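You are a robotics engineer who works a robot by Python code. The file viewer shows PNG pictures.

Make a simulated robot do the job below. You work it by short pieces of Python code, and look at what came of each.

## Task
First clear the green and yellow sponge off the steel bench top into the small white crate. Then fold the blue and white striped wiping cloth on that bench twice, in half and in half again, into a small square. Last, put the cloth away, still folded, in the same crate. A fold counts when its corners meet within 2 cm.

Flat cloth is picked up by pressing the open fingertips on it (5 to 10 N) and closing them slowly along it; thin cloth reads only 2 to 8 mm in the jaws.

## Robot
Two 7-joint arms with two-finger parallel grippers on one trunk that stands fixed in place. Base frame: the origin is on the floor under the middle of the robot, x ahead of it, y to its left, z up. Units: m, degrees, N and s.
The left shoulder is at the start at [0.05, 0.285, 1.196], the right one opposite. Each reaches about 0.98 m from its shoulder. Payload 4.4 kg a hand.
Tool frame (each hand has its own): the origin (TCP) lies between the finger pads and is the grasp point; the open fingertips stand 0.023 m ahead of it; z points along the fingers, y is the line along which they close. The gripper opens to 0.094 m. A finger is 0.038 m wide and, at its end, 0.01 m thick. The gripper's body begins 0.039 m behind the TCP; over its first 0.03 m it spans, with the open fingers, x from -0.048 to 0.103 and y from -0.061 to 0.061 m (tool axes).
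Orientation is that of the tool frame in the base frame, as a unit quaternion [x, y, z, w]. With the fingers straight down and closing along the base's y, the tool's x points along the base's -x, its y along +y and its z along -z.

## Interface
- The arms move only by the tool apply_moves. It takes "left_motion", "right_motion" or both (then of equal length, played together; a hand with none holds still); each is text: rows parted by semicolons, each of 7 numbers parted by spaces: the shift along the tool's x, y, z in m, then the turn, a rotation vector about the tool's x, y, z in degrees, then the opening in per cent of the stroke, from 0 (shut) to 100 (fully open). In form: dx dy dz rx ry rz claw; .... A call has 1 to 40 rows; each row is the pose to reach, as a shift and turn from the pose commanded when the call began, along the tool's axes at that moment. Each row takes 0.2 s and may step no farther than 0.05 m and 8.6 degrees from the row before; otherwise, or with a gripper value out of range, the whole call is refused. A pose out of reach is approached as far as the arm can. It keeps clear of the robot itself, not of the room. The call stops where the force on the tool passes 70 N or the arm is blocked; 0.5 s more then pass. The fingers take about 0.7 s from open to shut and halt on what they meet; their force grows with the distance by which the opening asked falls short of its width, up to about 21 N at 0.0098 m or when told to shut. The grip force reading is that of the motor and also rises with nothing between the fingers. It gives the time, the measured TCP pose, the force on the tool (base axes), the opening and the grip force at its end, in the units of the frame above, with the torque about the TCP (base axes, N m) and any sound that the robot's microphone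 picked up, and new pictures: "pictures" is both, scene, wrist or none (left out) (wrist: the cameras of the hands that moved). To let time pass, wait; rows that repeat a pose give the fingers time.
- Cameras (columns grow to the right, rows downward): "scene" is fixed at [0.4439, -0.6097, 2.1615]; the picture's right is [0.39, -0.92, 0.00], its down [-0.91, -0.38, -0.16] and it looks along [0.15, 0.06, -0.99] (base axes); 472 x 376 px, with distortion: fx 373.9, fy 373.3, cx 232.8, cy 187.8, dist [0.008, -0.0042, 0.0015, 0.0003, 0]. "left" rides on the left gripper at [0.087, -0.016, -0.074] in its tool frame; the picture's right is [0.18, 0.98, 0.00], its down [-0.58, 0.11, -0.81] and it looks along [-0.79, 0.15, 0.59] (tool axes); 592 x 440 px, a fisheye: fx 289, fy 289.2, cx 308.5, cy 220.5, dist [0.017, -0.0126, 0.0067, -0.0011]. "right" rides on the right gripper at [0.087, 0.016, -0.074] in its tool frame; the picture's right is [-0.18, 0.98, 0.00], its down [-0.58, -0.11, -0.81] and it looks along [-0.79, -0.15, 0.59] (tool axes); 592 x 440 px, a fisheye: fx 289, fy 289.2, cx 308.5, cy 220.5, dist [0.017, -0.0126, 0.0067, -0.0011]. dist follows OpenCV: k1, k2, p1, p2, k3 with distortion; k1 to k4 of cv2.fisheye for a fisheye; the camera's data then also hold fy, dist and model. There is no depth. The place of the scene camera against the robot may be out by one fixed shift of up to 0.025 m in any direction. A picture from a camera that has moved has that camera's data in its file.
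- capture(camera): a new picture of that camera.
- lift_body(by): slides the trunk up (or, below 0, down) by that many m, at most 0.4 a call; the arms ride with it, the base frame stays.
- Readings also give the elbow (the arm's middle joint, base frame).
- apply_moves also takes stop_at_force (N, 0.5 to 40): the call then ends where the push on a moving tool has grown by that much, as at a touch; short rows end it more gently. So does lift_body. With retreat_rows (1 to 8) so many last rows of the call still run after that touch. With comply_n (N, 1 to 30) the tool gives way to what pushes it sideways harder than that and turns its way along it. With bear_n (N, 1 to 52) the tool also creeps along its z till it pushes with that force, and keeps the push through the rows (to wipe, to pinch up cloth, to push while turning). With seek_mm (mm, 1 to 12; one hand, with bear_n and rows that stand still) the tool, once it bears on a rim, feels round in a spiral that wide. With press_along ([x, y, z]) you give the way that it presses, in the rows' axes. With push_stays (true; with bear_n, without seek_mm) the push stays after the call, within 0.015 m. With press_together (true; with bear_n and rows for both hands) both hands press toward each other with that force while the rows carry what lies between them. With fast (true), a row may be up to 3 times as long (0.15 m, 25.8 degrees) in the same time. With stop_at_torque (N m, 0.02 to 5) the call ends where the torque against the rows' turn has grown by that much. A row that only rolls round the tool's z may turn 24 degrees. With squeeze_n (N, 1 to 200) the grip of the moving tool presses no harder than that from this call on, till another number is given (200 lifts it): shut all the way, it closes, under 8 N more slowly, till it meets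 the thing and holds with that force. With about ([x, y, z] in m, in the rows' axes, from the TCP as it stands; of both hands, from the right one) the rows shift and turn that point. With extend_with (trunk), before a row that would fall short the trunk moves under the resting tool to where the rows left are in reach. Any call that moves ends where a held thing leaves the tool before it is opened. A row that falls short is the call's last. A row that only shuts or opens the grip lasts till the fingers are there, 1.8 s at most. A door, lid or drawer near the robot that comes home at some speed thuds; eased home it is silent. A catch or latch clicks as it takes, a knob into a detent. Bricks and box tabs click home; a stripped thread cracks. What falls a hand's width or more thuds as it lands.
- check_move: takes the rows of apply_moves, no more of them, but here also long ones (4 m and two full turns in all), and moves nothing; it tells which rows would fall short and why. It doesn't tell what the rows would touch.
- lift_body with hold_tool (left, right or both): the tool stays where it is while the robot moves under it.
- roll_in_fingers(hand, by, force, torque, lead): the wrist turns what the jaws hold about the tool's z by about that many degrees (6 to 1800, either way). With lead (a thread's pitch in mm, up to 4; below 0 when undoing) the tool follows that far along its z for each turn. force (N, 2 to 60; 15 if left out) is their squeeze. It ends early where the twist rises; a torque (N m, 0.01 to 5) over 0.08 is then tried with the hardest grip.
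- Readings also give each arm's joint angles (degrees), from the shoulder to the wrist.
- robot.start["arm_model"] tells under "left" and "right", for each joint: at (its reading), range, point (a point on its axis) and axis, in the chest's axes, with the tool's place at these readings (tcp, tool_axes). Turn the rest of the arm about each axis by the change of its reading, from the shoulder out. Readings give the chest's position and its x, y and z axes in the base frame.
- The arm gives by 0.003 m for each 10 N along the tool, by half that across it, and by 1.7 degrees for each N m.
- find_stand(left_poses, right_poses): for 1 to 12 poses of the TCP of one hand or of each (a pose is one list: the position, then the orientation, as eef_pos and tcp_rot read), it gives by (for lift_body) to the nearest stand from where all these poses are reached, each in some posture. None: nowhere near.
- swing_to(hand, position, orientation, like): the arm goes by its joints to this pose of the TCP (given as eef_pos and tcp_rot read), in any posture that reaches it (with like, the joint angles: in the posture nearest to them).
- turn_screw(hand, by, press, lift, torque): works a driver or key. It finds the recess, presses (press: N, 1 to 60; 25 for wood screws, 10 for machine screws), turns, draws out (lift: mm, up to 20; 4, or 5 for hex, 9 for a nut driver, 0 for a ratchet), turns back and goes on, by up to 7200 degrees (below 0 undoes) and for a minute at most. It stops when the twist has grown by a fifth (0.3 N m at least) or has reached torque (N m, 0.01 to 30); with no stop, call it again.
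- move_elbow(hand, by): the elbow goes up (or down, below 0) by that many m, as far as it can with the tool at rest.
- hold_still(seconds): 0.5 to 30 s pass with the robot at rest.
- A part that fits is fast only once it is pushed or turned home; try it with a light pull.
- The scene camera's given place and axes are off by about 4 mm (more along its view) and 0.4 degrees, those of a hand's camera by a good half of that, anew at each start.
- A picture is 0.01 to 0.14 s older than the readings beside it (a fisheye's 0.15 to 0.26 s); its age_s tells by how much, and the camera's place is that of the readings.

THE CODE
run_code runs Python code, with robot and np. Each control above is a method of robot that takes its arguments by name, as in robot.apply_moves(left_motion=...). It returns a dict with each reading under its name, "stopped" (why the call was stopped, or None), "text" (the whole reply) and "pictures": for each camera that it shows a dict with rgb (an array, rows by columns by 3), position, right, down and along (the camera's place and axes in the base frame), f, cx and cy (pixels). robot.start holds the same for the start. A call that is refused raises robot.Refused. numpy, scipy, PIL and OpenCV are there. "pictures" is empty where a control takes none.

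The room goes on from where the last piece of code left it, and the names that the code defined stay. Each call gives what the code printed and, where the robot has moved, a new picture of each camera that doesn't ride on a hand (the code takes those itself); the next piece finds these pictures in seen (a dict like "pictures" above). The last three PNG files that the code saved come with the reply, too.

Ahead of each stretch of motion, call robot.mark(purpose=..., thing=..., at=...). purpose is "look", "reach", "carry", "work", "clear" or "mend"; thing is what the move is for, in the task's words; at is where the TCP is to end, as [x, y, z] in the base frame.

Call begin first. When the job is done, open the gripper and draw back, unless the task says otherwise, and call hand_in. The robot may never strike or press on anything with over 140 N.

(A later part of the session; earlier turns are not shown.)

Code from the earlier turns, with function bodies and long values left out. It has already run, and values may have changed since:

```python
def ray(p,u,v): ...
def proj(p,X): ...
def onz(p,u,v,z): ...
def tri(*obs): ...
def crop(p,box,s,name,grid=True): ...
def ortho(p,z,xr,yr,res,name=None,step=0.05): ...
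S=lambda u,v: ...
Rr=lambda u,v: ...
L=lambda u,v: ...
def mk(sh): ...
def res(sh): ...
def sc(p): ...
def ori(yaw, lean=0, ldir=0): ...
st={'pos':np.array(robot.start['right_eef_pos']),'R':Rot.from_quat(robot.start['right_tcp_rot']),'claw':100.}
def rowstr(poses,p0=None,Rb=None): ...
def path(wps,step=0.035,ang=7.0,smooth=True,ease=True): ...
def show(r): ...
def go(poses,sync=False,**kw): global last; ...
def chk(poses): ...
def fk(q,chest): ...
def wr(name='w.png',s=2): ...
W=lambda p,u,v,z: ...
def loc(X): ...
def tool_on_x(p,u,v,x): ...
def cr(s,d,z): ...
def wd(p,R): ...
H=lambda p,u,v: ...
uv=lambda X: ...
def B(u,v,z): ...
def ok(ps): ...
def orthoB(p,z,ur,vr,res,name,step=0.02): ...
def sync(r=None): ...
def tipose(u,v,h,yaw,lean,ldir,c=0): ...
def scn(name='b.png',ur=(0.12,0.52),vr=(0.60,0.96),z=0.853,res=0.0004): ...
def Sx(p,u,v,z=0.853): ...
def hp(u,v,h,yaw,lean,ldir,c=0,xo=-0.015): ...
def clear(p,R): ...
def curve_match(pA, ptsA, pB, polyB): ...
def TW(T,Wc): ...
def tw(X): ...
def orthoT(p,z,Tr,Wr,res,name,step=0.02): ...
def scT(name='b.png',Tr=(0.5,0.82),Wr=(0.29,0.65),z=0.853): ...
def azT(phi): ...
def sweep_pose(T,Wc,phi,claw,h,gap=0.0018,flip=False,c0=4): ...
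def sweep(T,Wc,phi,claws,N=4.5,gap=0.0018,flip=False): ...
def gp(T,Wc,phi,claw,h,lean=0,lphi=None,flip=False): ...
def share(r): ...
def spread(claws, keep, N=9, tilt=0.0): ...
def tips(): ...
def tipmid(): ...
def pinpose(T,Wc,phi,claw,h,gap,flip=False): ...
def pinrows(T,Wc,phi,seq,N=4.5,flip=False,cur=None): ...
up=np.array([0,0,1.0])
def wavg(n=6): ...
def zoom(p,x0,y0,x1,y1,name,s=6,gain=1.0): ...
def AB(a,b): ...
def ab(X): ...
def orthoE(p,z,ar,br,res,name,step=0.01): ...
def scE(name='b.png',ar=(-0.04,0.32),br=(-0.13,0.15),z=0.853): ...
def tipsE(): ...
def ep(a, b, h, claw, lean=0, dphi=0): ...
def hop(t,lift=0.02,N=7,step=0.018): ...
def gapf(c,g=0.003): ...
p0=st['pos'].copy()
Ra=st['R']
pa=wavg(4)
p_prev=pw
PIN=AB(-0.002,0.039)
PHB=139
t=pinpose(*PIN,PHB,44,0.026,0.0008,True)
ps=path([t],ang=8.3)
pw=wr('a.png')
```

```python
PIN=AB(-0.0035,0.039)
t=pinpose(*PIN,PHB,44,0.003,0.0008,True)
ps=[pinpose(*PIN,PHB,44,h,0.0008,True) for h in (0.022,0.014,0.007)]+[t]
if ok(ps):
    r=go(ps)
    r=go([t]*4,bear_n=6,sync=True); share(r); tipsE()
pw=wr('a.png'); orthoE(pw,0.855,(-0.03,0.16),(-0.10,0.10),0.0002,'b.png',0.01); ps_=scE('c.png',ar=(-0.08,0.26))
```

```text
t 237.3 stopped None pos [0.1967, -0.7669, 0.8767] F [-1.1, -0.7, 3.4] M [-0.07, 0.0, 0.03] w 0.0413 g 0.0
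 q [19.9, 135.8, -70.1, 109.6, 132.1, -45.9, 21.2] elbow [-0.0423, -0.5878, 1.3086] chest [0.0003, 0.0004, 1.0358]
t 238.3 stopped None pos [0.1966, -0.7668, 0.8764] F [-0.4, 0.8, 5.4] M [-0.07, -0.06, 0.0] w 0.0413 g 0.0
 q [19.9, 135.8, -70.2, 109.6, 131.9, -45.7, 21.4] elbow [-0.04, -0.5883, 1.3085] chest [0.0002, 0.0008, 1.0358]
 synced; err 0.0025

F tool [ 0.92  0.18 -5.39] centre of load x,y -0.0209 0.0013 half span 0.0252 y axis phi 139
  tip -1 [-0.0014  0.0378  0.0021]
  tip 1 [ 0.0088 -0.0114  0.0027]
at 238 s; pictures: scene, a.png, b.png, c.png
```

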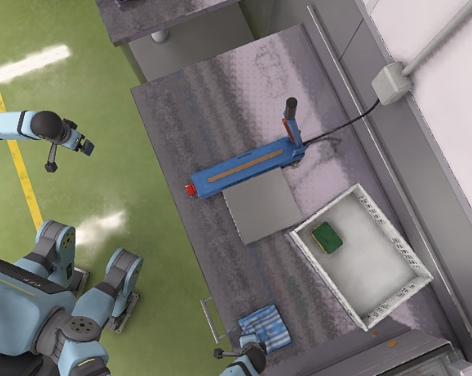

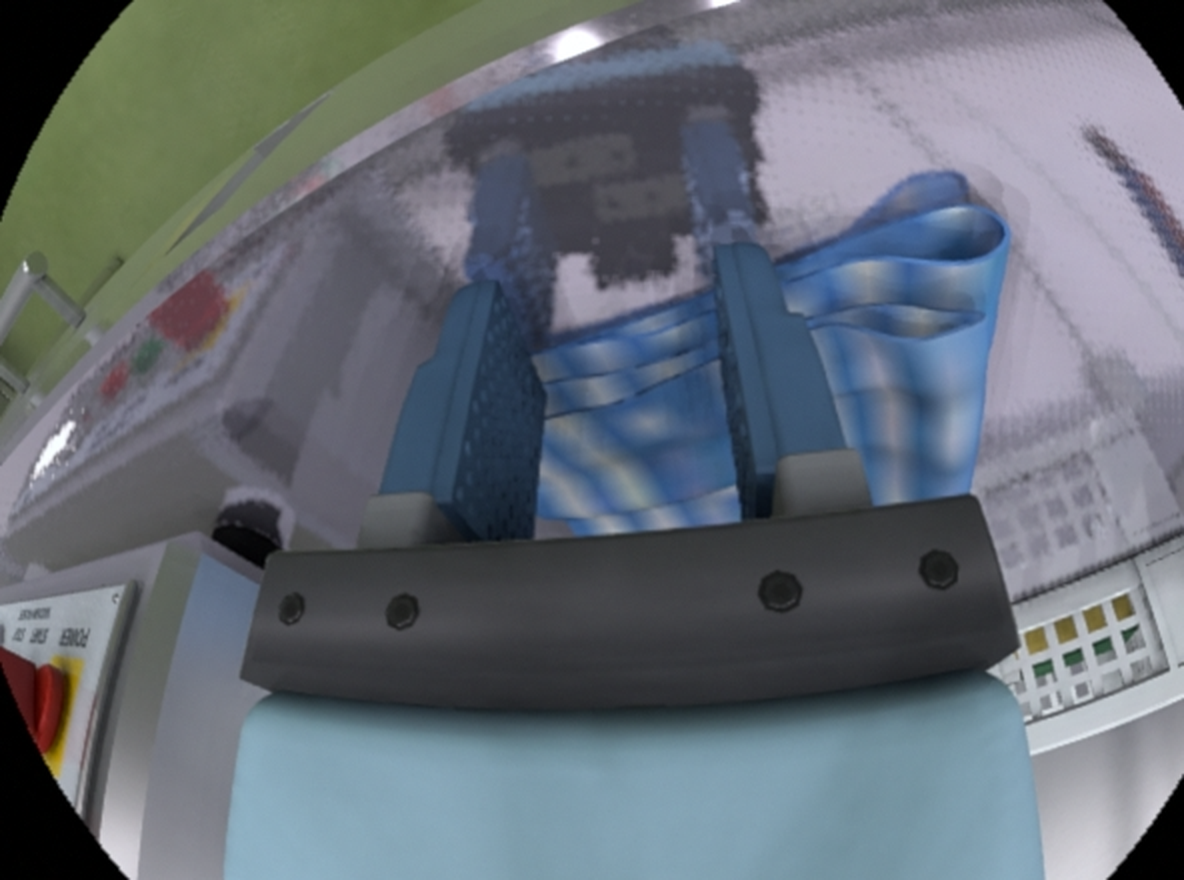

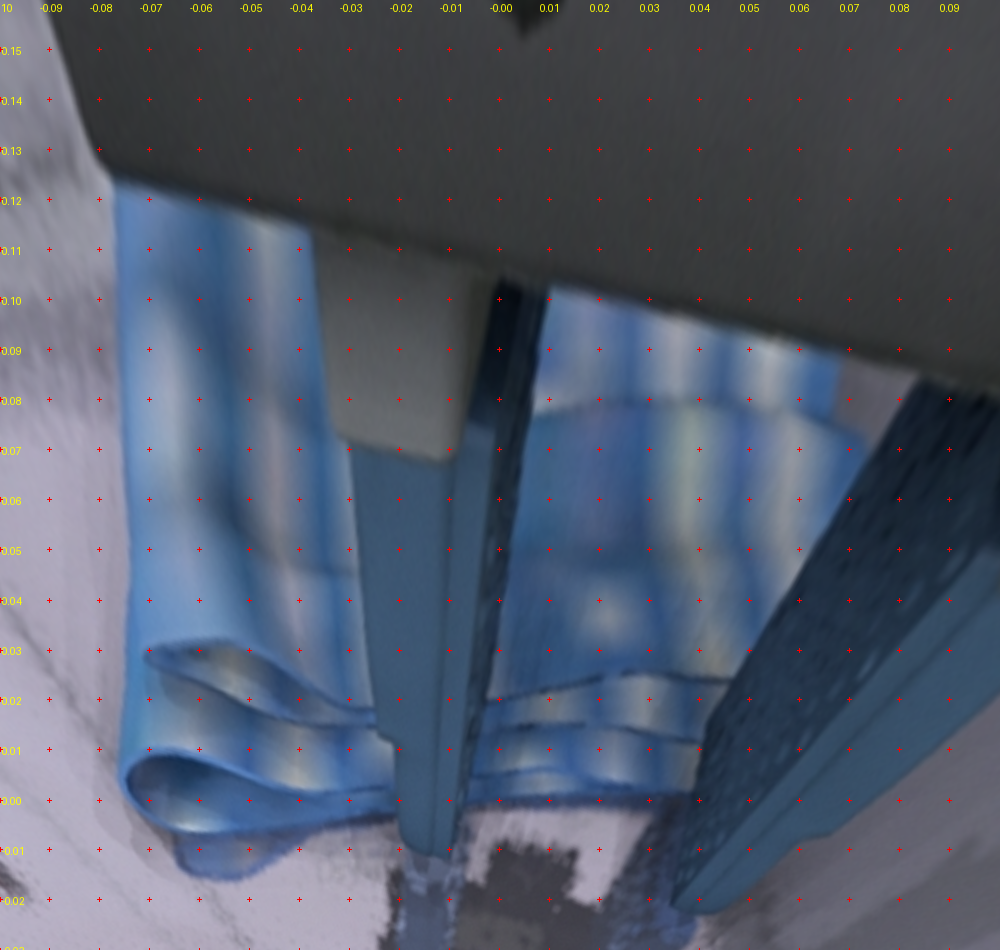

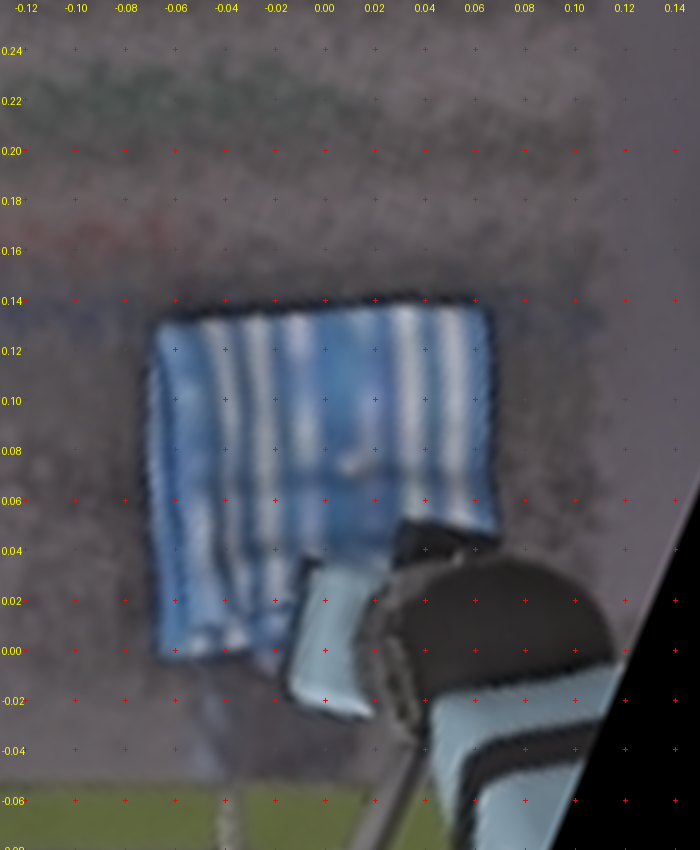

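```python
r=spread([44,48,53,58,63,63],keep=-1,N=6.5,tilt=-0.6); tipsE()
pw=wr('a.png'); orthoE(pw,0.855,(-0.03,0.16),(-0.10,0.10),0.0002,'b.png',0.01); ps_=scE('c.png',ar=(-0.08,0.26))
```

```text
t 239.8 stopped None pos [0.2025, -0.7616, 0.8763] F [-0.2, -0.3, 6.6] M [-0.25, 0.08, 0.01] w 0.0593 g 0.1
 q [19.5, 135.6, -69.1, 110.0, 131.9, -45.7, 22.5] elbow [-0.0336, -0.5902, 1.3081] chest [0.0003, 0.0008, 1.0358]
 synced; err 0.0016

F tool [-0.09 -0.19 -6.61] centre of load x,y -0.0245 -0.0303 half span 0.0341 y axis phi 139
  tip -1 [-0.0028  0.0387  0.0016]
  tip 1 [ 0.0112 -0.0282  0.003 ]
at 240 s; pictures: scene, a.png, b.png, c.png
```

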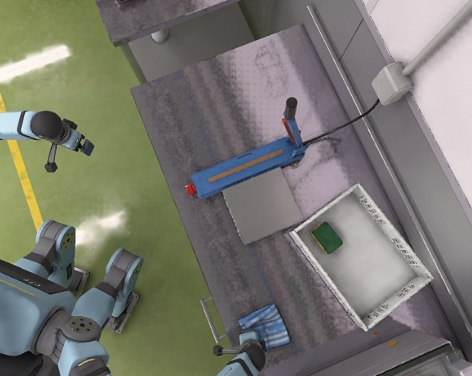

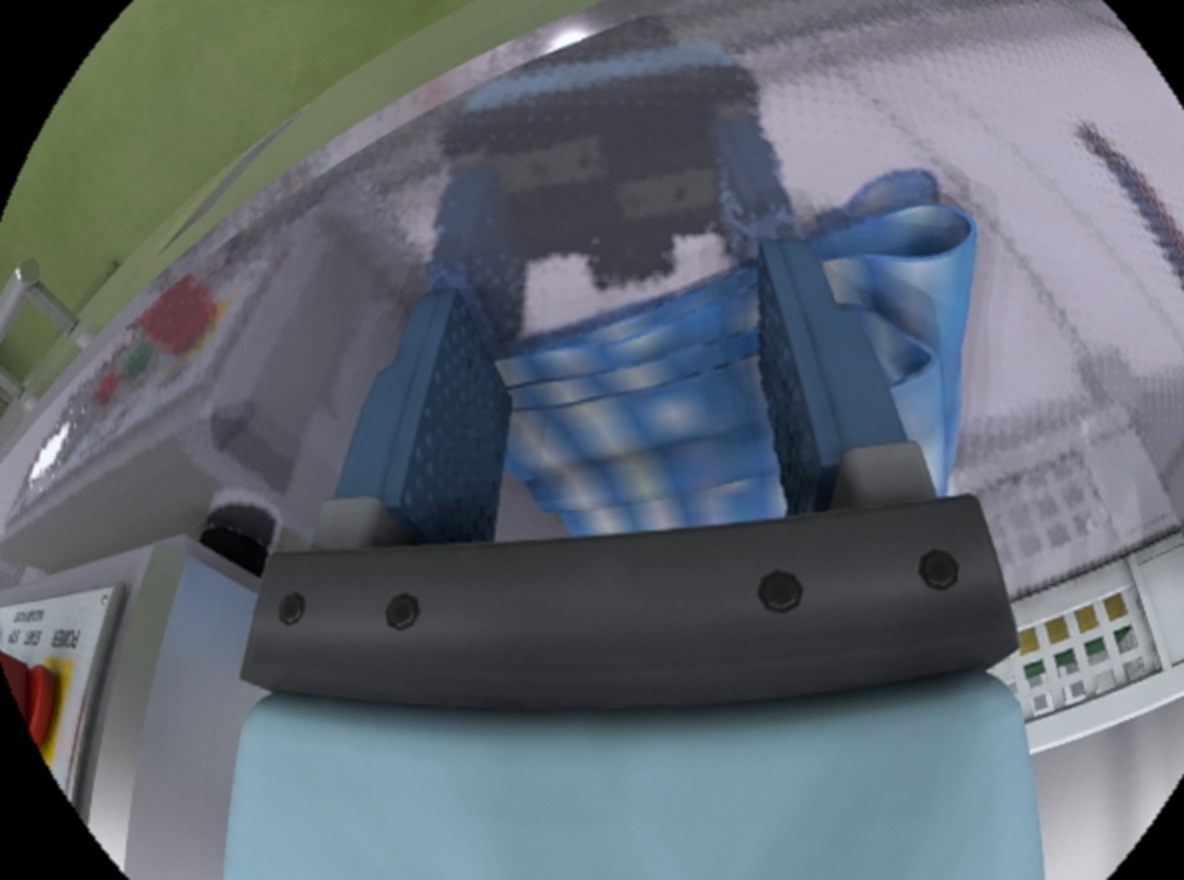

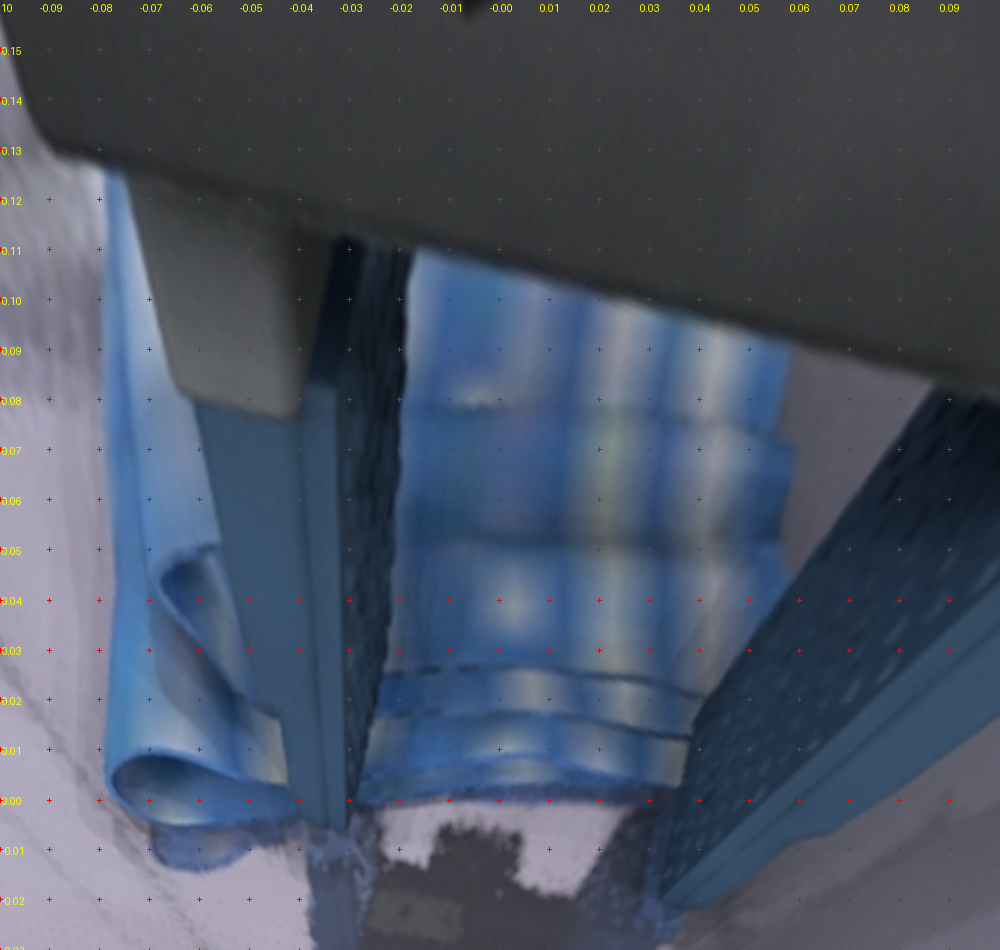

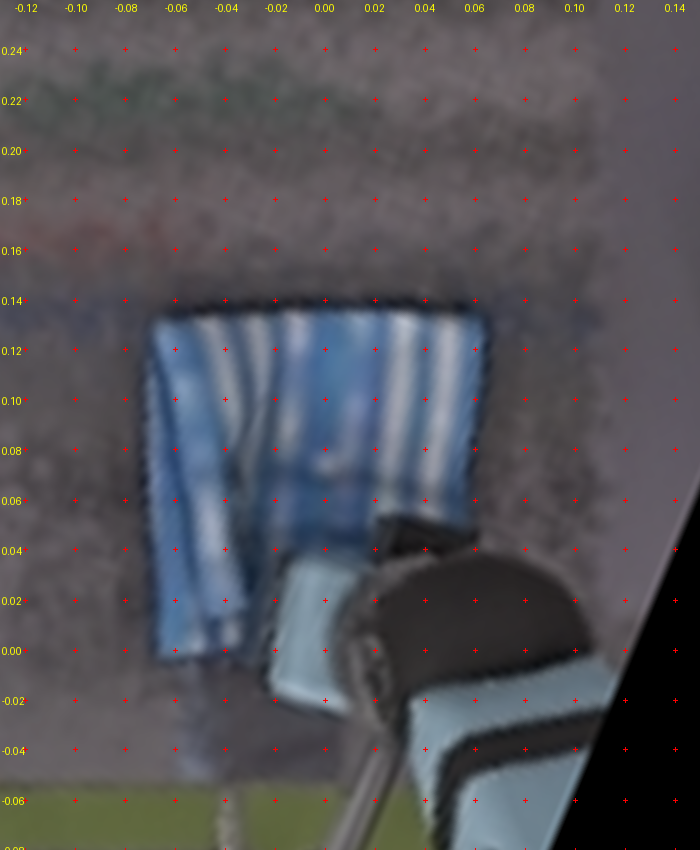

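```python
p0=st['pos'].copy(); Ra=st['R']
t=gp(*AB(0.0,0.030),145,100,0.048,flip=True)
robot.mark(purpose='clear',thing='cloth: folded square',at=list(t[0]))
ps=path([(p0+up*0.02,Ra,63),(p0+up*0.04,Ra,66),t],step=0.016)
if ok(ps): r=go(ps); tipsE()
pw=wr('a.png'); orthoE(pw,0.856,(-0.03,0.16),(-0.10,0.10),0.0002,'b.png',0.01); ps_=scE('c.png',ar=(-0.08,0.26))
```

```text
t 241.5 stopped None pos [0.183, -0.7763, 0.9205] F [0.3, -0.1, 0.4] M [-0.02, 0.0, -0.01] w 0.0938 g 0.1
 q [25.8, 138.9, -70.0, 108.4, 130.8, -53.1, 14.7] elbow [-0.077, -0.5744, 1.3129] chest [0.0003, 0.0002, 1.0359]
  tip -1 [-0.0046  0.0808  0.0461]
  tip 1 [ 0.006  -0.0214  0.0469]
at 241 s; pictures: scene, a.png, b.png, c.png
```

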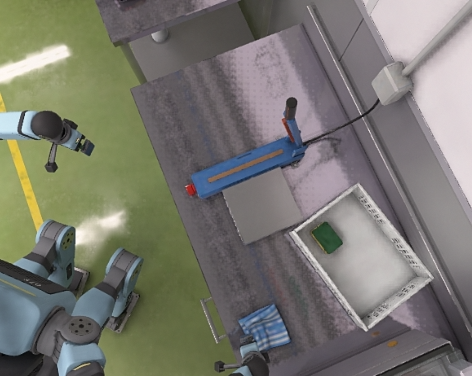

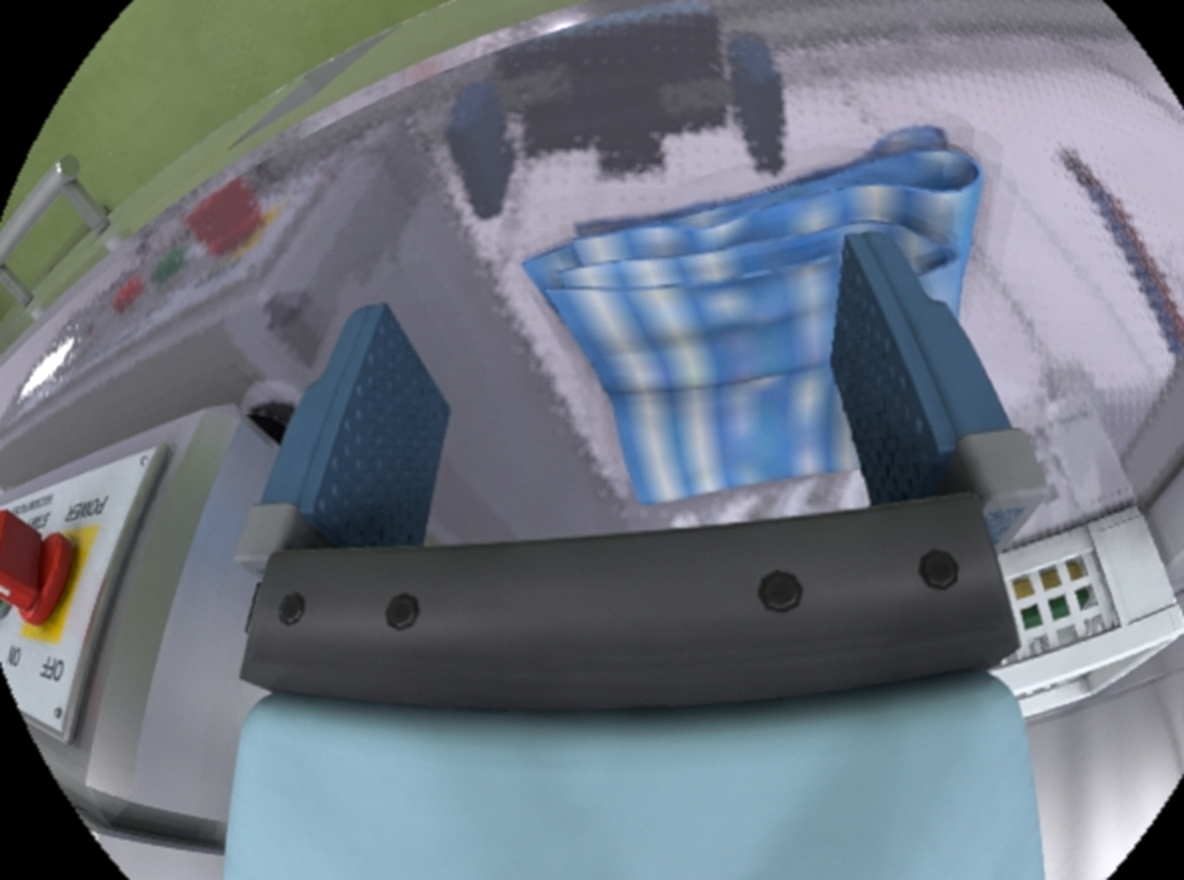

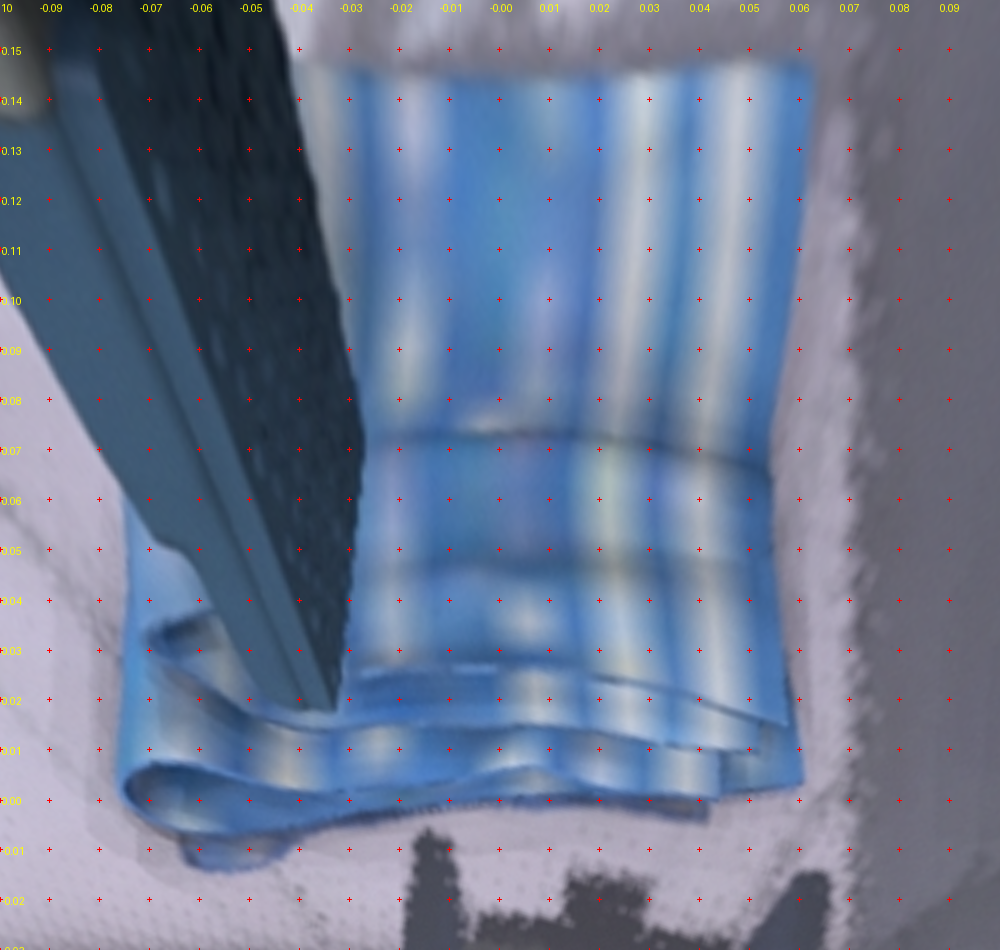

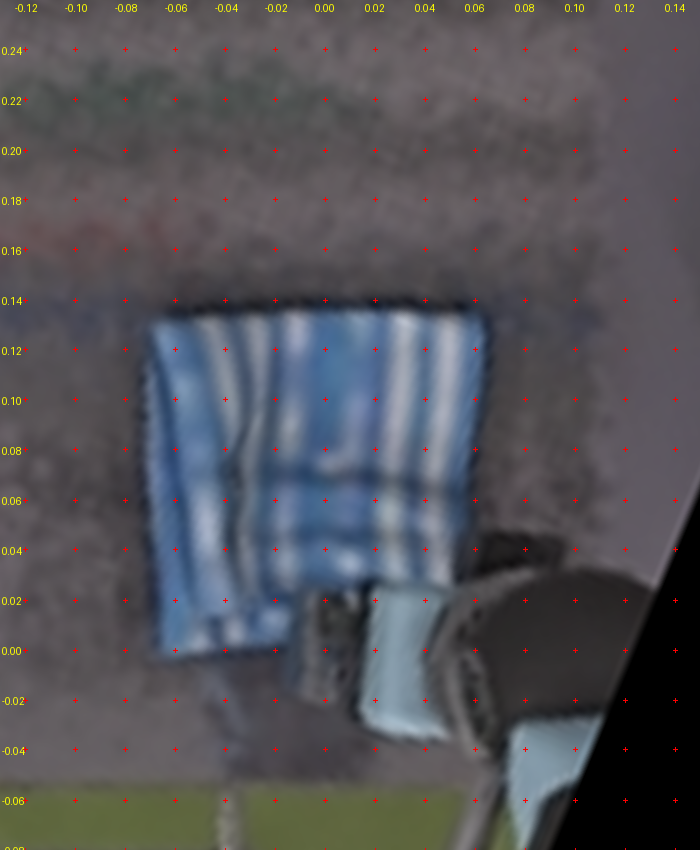

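```python
p_prev=pw
PIN=AB(-0.009,0.0185); PHB=139
t=pinpose(*PIN,PHB,100,0.003,0.010,True)
robot.mark(purpose='work',thing='cloth: press the first fold flat with its corners together',at=list(t[0]))
ps=path([pinpose(*PIN,PHB,100,0.040,0.010,True),pinpose(*PIN,PHB,100,0.022,0.010,True),t],step=0.018)
if ok(ps):
    r=go(ps)
    r=go([t]*4,bear_n=5,sync=True); share(r); tipsE()
pw=wr('a.png'); orthoE(pw,0.855,(-0.03,0.16),(-0.10,0.10),0.0002,'b.png',0.01); ps_=scE('c.png',ar=(-0.08,0.26))
```

```text
t 243.2 stopped None pos [0.2271, -0.7362, 0.8802] F [-0.3, -0.4, 1.4] M [-0.06, 0.05, 0.0] w 0.0938 g 0.1
 q [26.9, 134.1, -68.2, 112.8, 128.8, -47.5, 27.6] elbow [-0.0686, -0.6021, 1.2867] chest [0.0003, 0.0006, 1.0359]
t 244.2 stopped None pos [0.2275, -0.7356, 0.8805] F [0.5, -0.1, 4.3] M [-0.18, 0.16, 0.02] w 0.0936 g 0.0
 q [26.6, 134.1, -68.1, 112.9, 128.5, -47.3, 27.8] elbow [-0.0677, -0.5995, 1.2897] chest [0.0003, 0.0006, 1.0358]
 synced; err 0.0031

F tool [-0.37  0.81 -4.24] centre of load x,y -0.0119 -0.0593 half span 0.0513 y axis phi 139
  tip -1 [-0.0061  0.0173  0.0013]
  tip 1 [ 0.0147 -0.0828  0.0119]
at 244 s; pictures: scene, a.png, b.png, c.png
```

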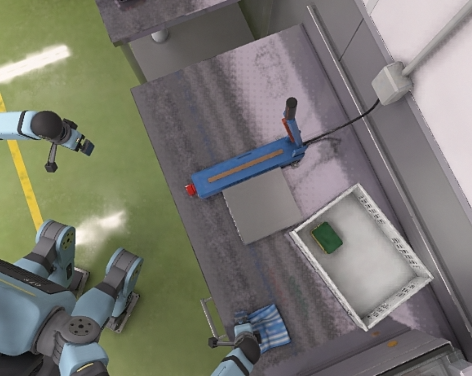

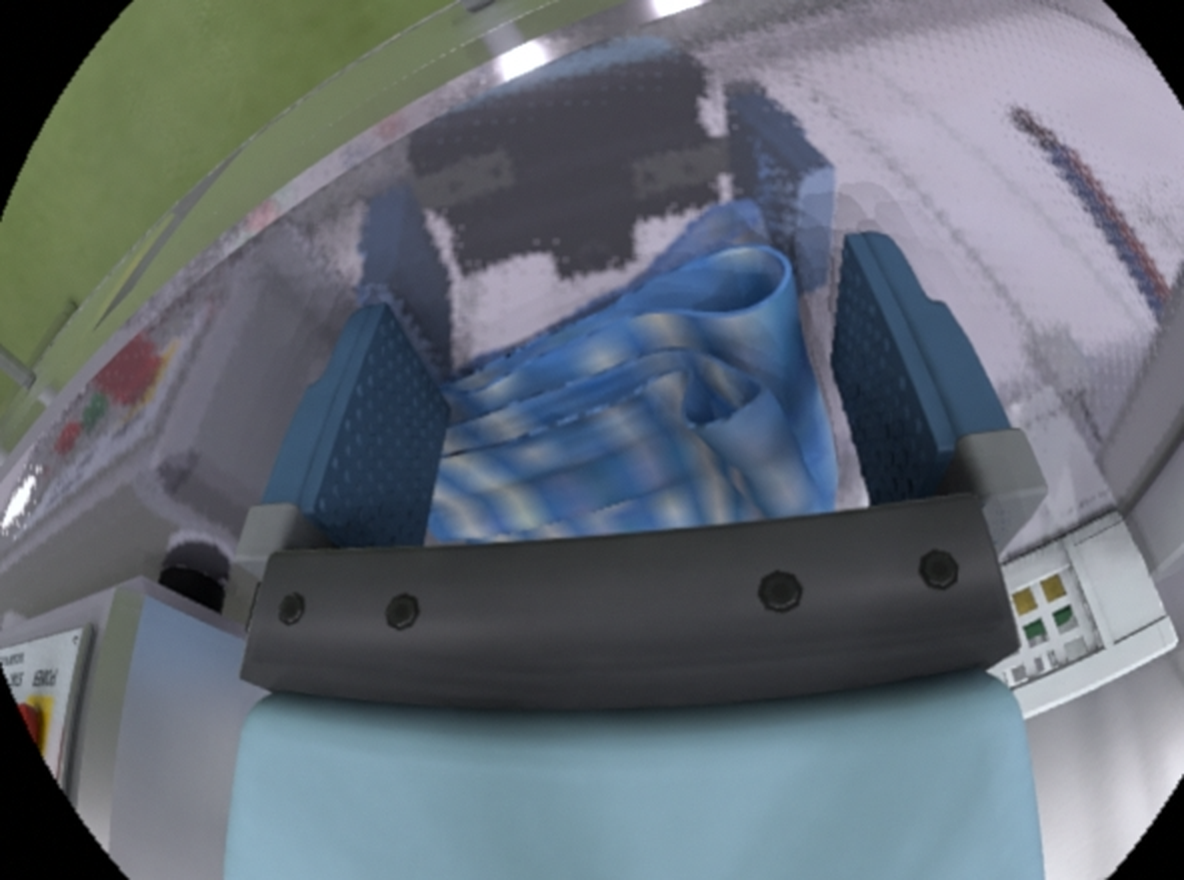

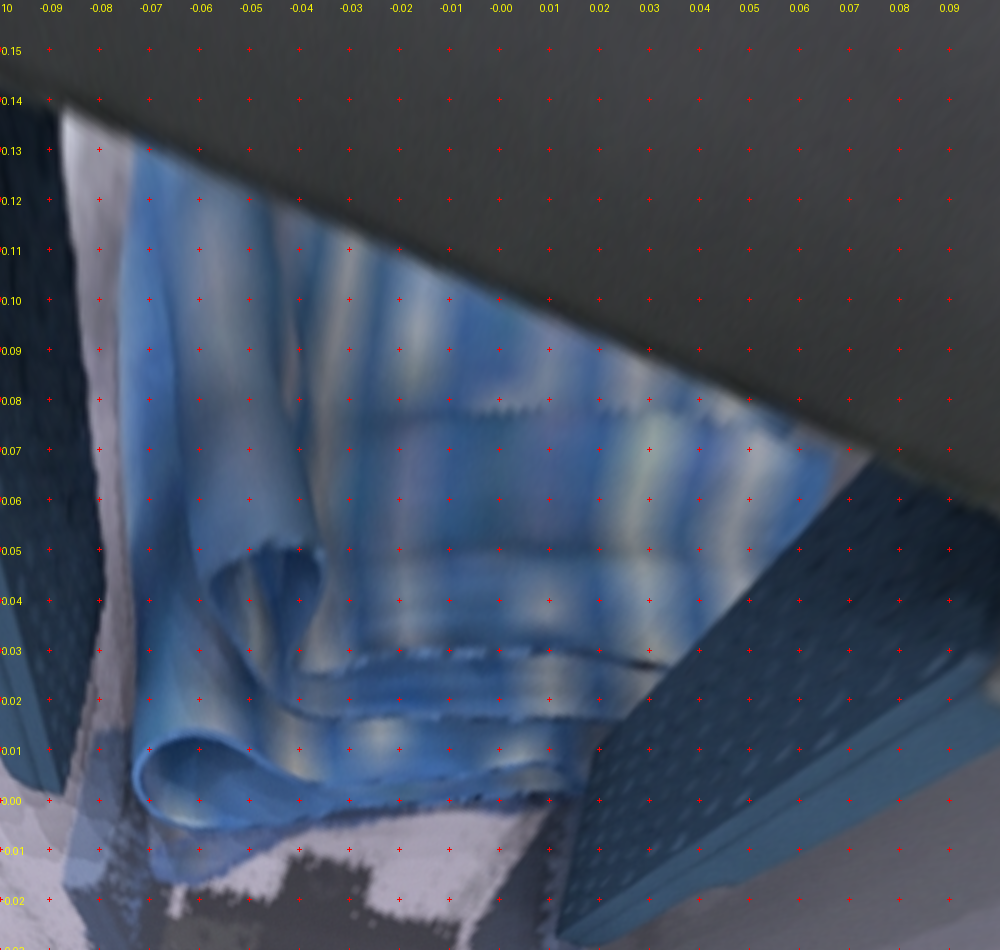

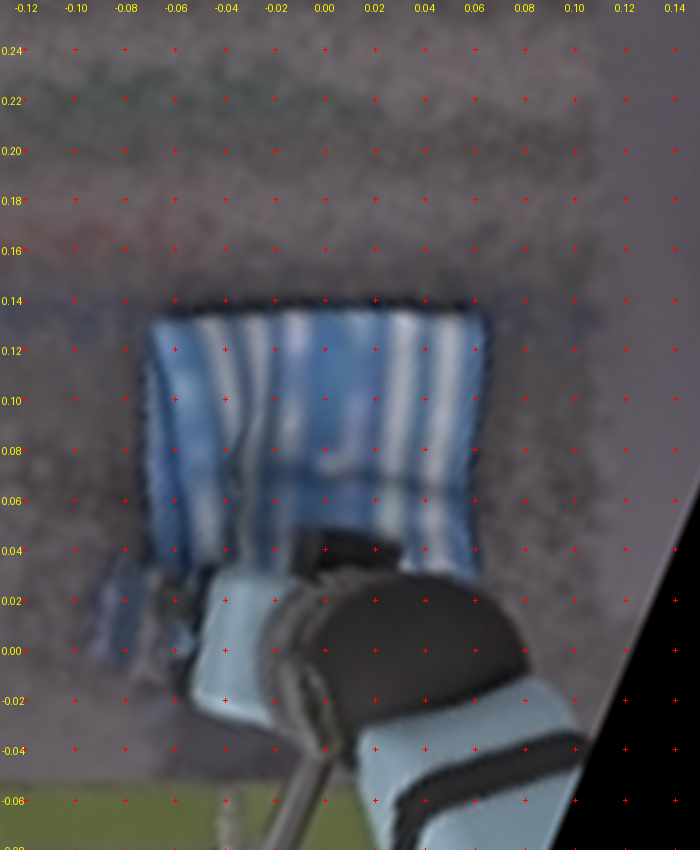

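```python
seq=[(100,0.010),(94,0.010),(88,0.010),(83,0.008),(83,0.008)]
r=pinrows(*PIN,PHB,seq,N=5,flip=True,cur=(100,0.010)); tipsE()
pw=wr('a.png'); orthoE(pw,0.855,(-0.03,0.16),(-0.10,0.10),0.0002,'b.png',0.01)
```

```text
t 245.4 stopped None pos [0.2168, -0.7384, 0.8797] F [0.5, 0.5, 4.2] M [-0.17, 0.08, 0.04] w 0.0779 g 0.0
 q [27.2, 134.5, -69.4, 112.7, 128.6, -47.4, 27.2] elbow [-0.0719, -0.5956, 1.2898] chest [0.0003, 0.0007, 1.0358]
 synced; err 0.0019

F tool [ 0.15  1.1  -4.11] centre of load x,y -0.0237 -0.045 half span 0.0434 y axis phi 139
  tip -1 [0.6835 0.3812 0.8526]
  tip 1 [0.6183 0.4382 0.861 ]
  tip -1 [-0.0106  0.0193  0.0016]
  tip 1 [ 0.0077 -0.0654  0.01  ]
at 245 s; pictures: scene, a.png, b.png
```

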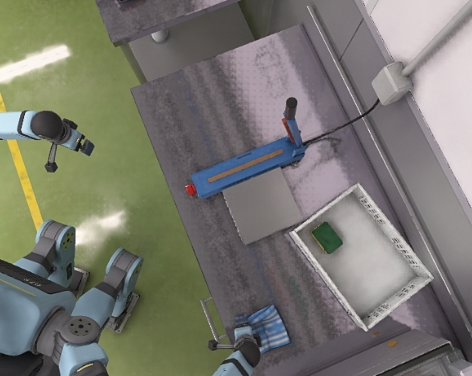

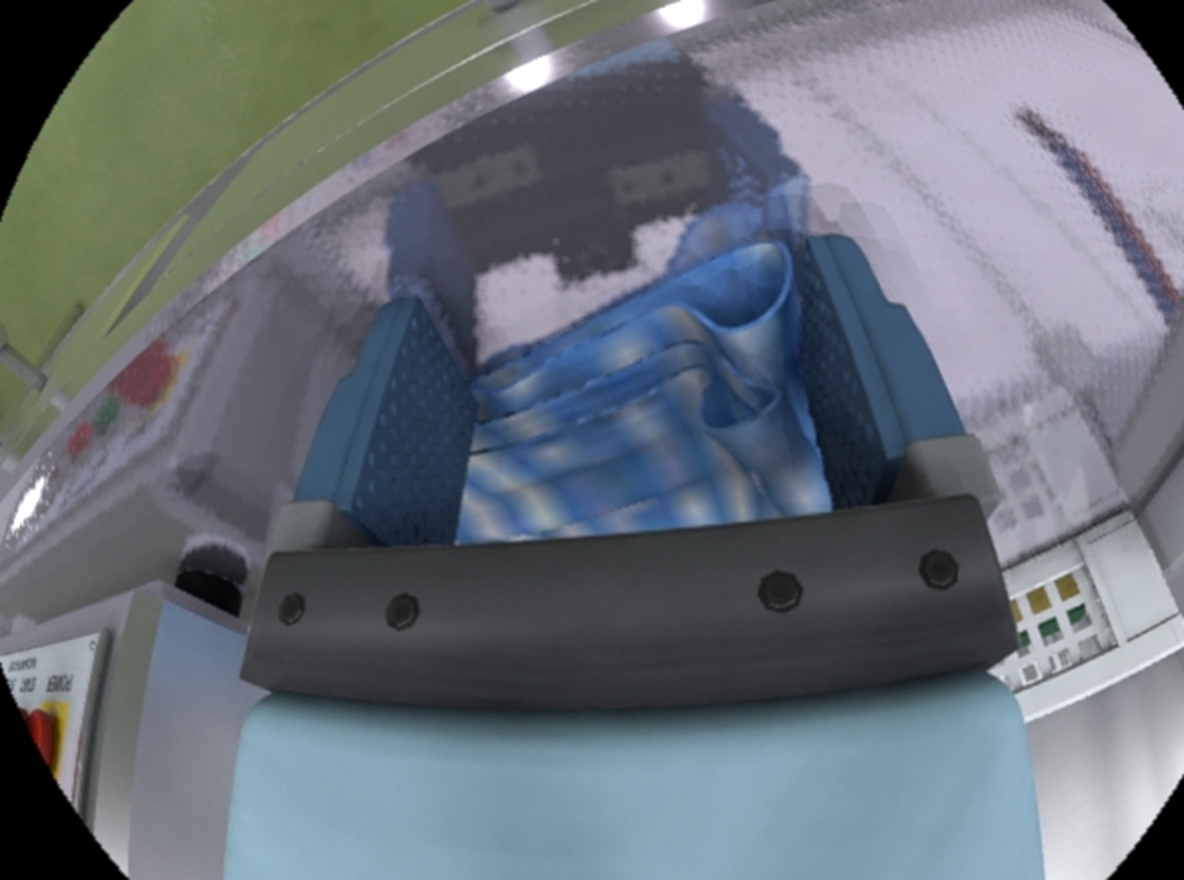

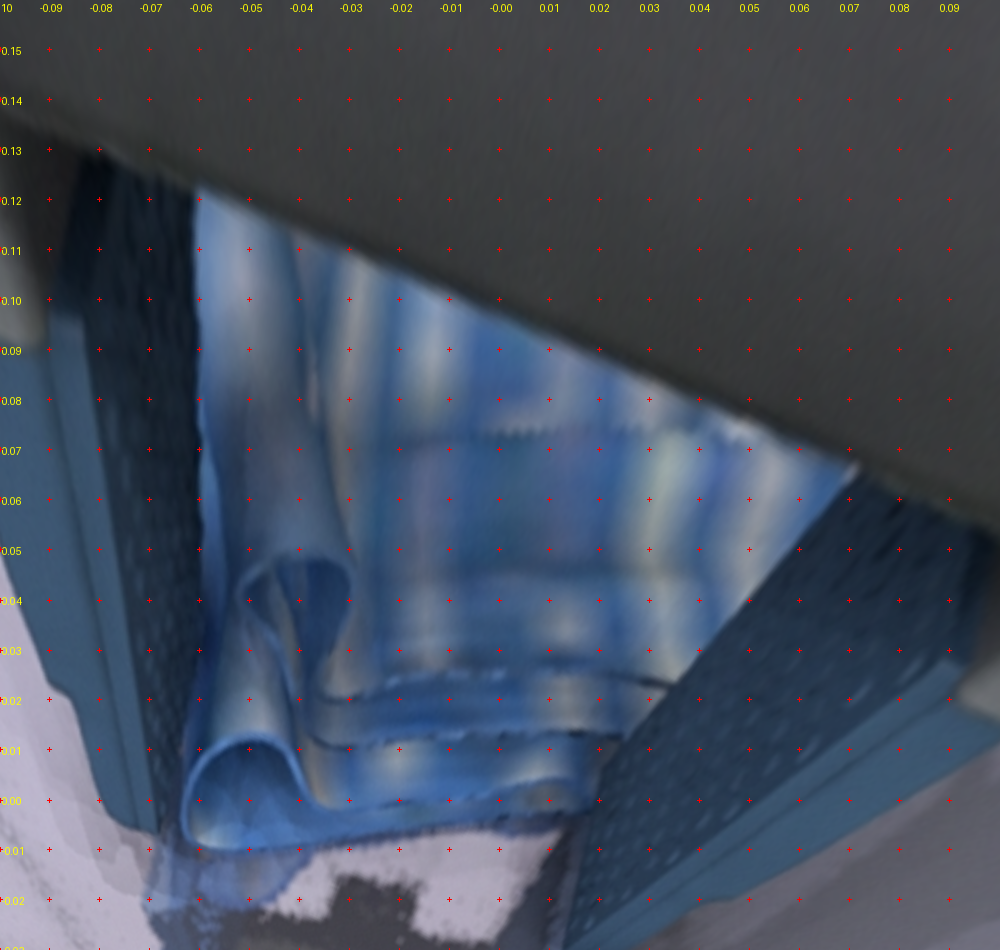

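```python
seq=[(87,0.011),(90,0.016),(90,0.0195),(85,0.0175),(81,0.013),(78,0.008),(76,0.004),(75,0.0012),(75,0.0012)]
r=pinrows(*PIN,PHB,seq,N=5,flip=True,cur=(83,0.008)); tipsE()
pw=wr('a.png'); orthoE(pw,0.855,(-0.03,0.16),(-0.10,0.10),0.0002,'b.png',0.01); ps_=scE('c.png',ar=(-0.08,0.26))
```

```text
t 247.6 stopped None pos [0.2153, -0.7404, 0.8759] F [-0.4, -0.2, 2.5] M [-0.07, 0.01, -0.01] w 0.0697 g 0.0
 q [23.7, 134.4, -67.5, 112.8, 125.8, -48.0, 30.1] elbow [-0.0545, -0.6005, 1.2971] chest [0.0003, 0.0004, 1.0358]
 synced; err 0.0018

F tool [ 0.06 -0.38 -2.51] centre of load x,y -0.0218 -0.0151 half span 0.0393 y axis phi 139
  tip -1 [0.684  0.3818 0.8519]
  tip 1 [0.6247 0.4335 0.8539]
  tip -1 [-0.0098  0.0194  0.0009]
  tip 1 [ 0.0067 -0.0575  0.0029]
at 248 s; pictures: scene, a.png, b.png, c.png
```

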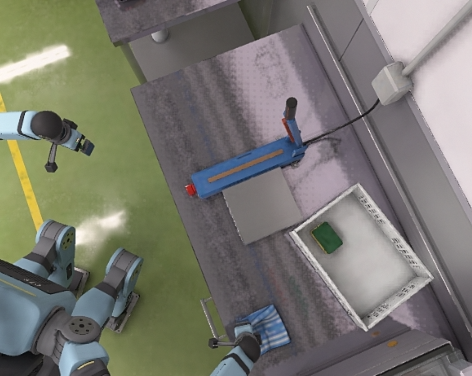

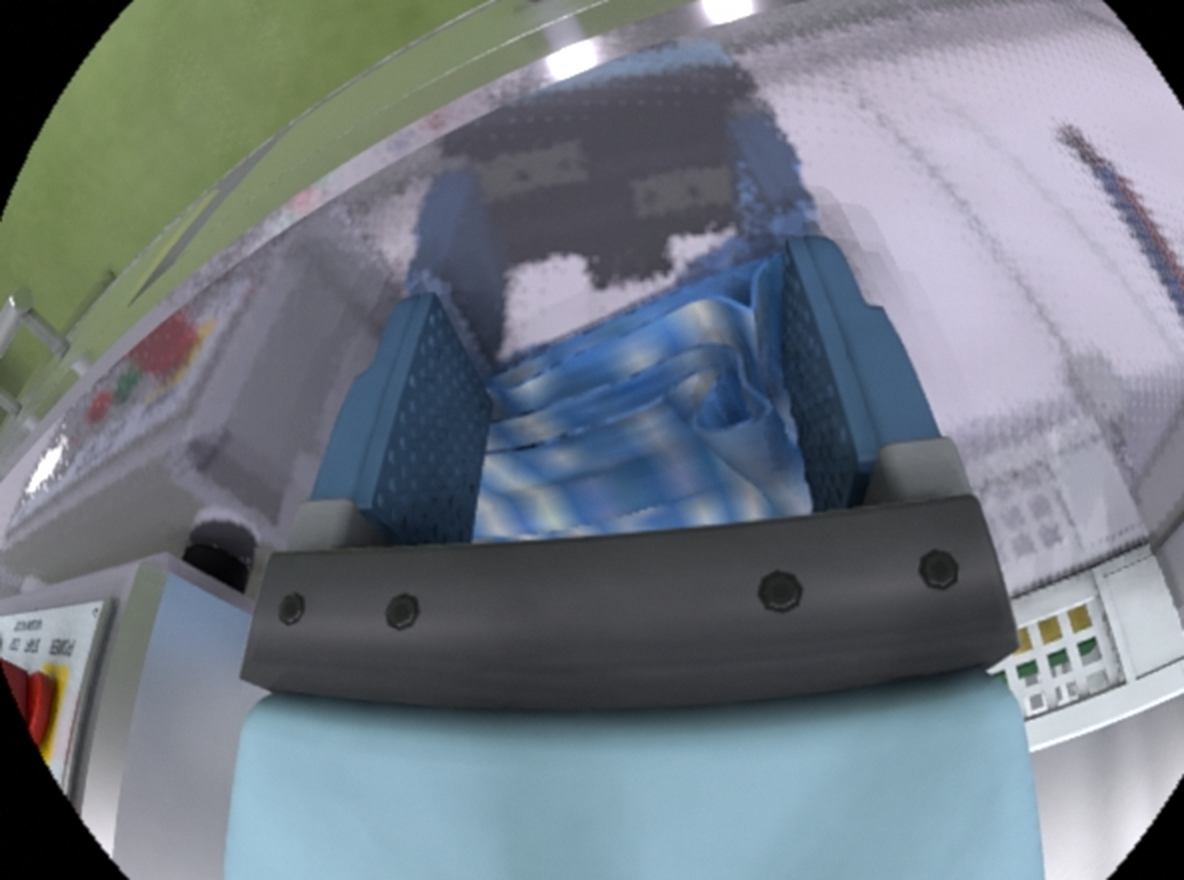

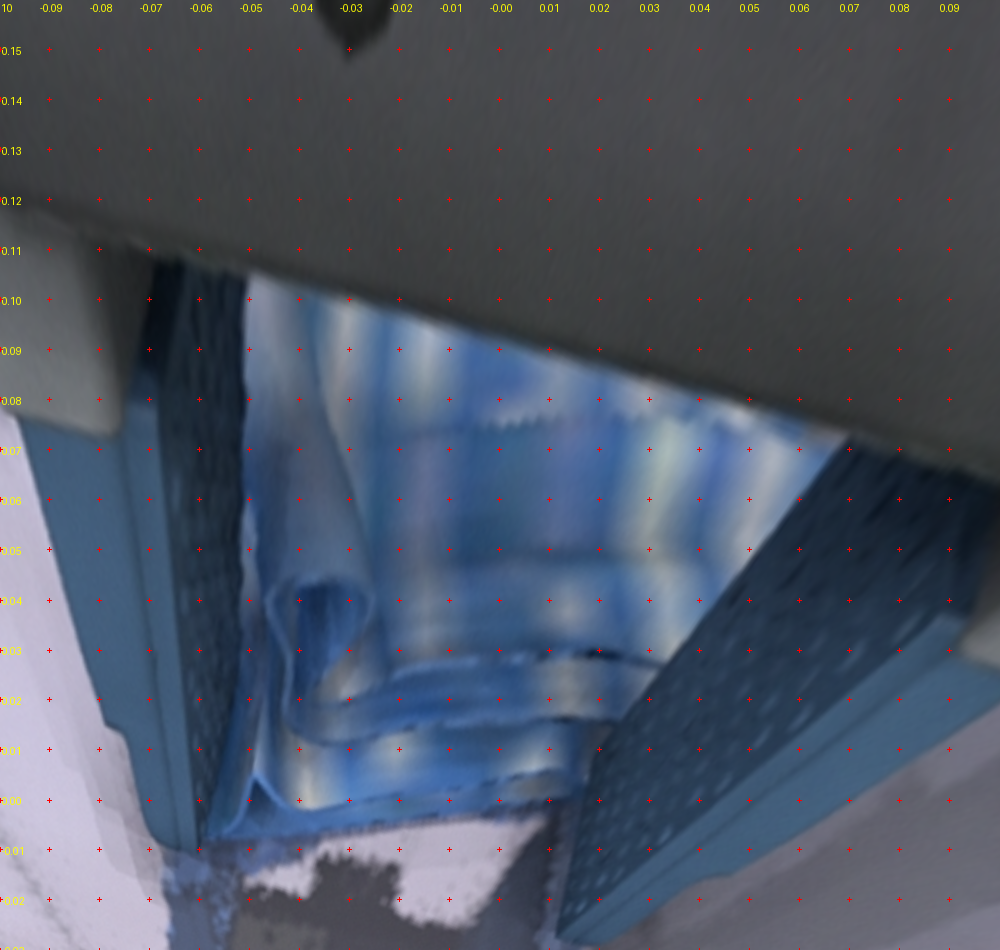

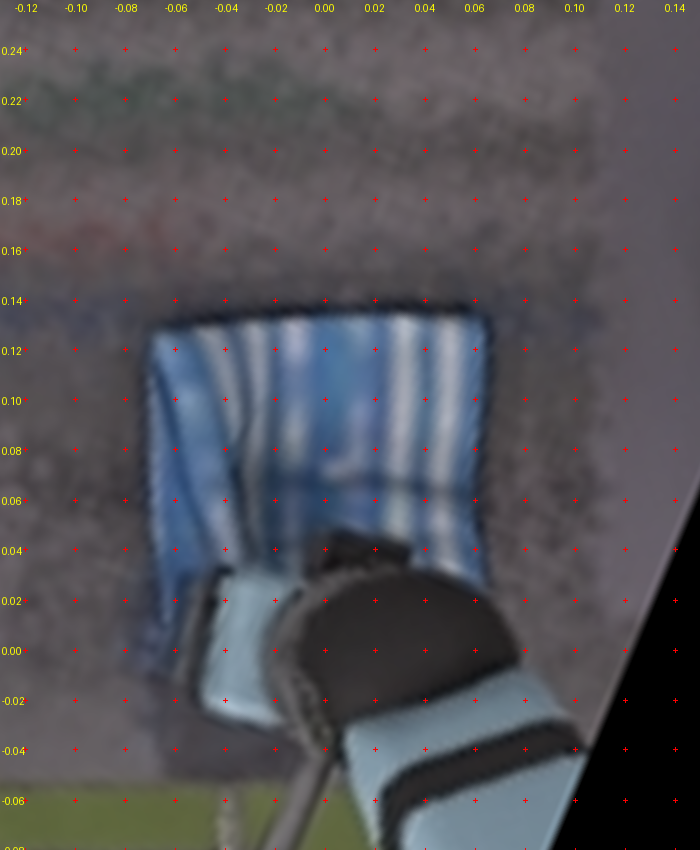

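```python
r=spread([75,75,75],keep=+1,N=7,tilt=0.8); tipsE()
y=share(r)
r=spread([80,85,89,89],keep=+1,N=7,tilt=(0.4 if y<0.012 else 0.0)); tipsE()
pw=wr('a.png'); orthoE(pw,0.855,(-0.03,0.16),(-0.10,0.10),0.0002,'b.png',0.01); ps_=scE('c.png',ar=(-0.08,0.26))
```

```text
t 248.3 stopped None pos [0.217, -0.7402, 0.8759] F [0.9, -0.8, 4.7] M [-0.13, 0.04, 0.04] w 0.0696 g 0.1
 q [22.6, 134.5, -67.0, 113.0, 125.0, -47.7, 31.1] elbow [-0.0509, -0.5962, 1.298] chest [0.0003, 0.0008, 1.0359]
 synced; err 0.0017

F tool [-1.14  0.35 -4.7 ] centre of load x,y -0.0128 -0.024 half span 0.0393 y axis phi 139
  tip -1 [-0.0088  0.0185  0.0016]
  tip 1 [ 0.0077 -0.0584  0.0022]
F tool [-1.14  0.35 -4.7 ] centre of load x,y -0.0128 -0.024 half span 0.0393 y axis phi 139
t 249.3 stopped None pos [0.2108, -0.7426, 0.8745] F [1.6, -0.2, 6.3] M [-0.08, -0.01, 0.02] w 0.0834 g 0.1
 q [23.0, 134.8, -67.9, 112.9, 124.8, -47.5, 30.5] elbow [-0.0515, -0.5973, 1.2981] chest [0.0003, 0.0008, 1.0358]
 synced; err 0.002

F tool [-1.05  1.25 -6.3 ] centre of load x,y -0.0077 -0.0102 half span 0.0462 y axis phi 139
  tip -1 [-0.0129  0.0315  0.0004]
  tip 1 [ 0.0065 -0.0589  0.0006]
at 249 s; pictures: scene, a.png, b.png, c.png
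```

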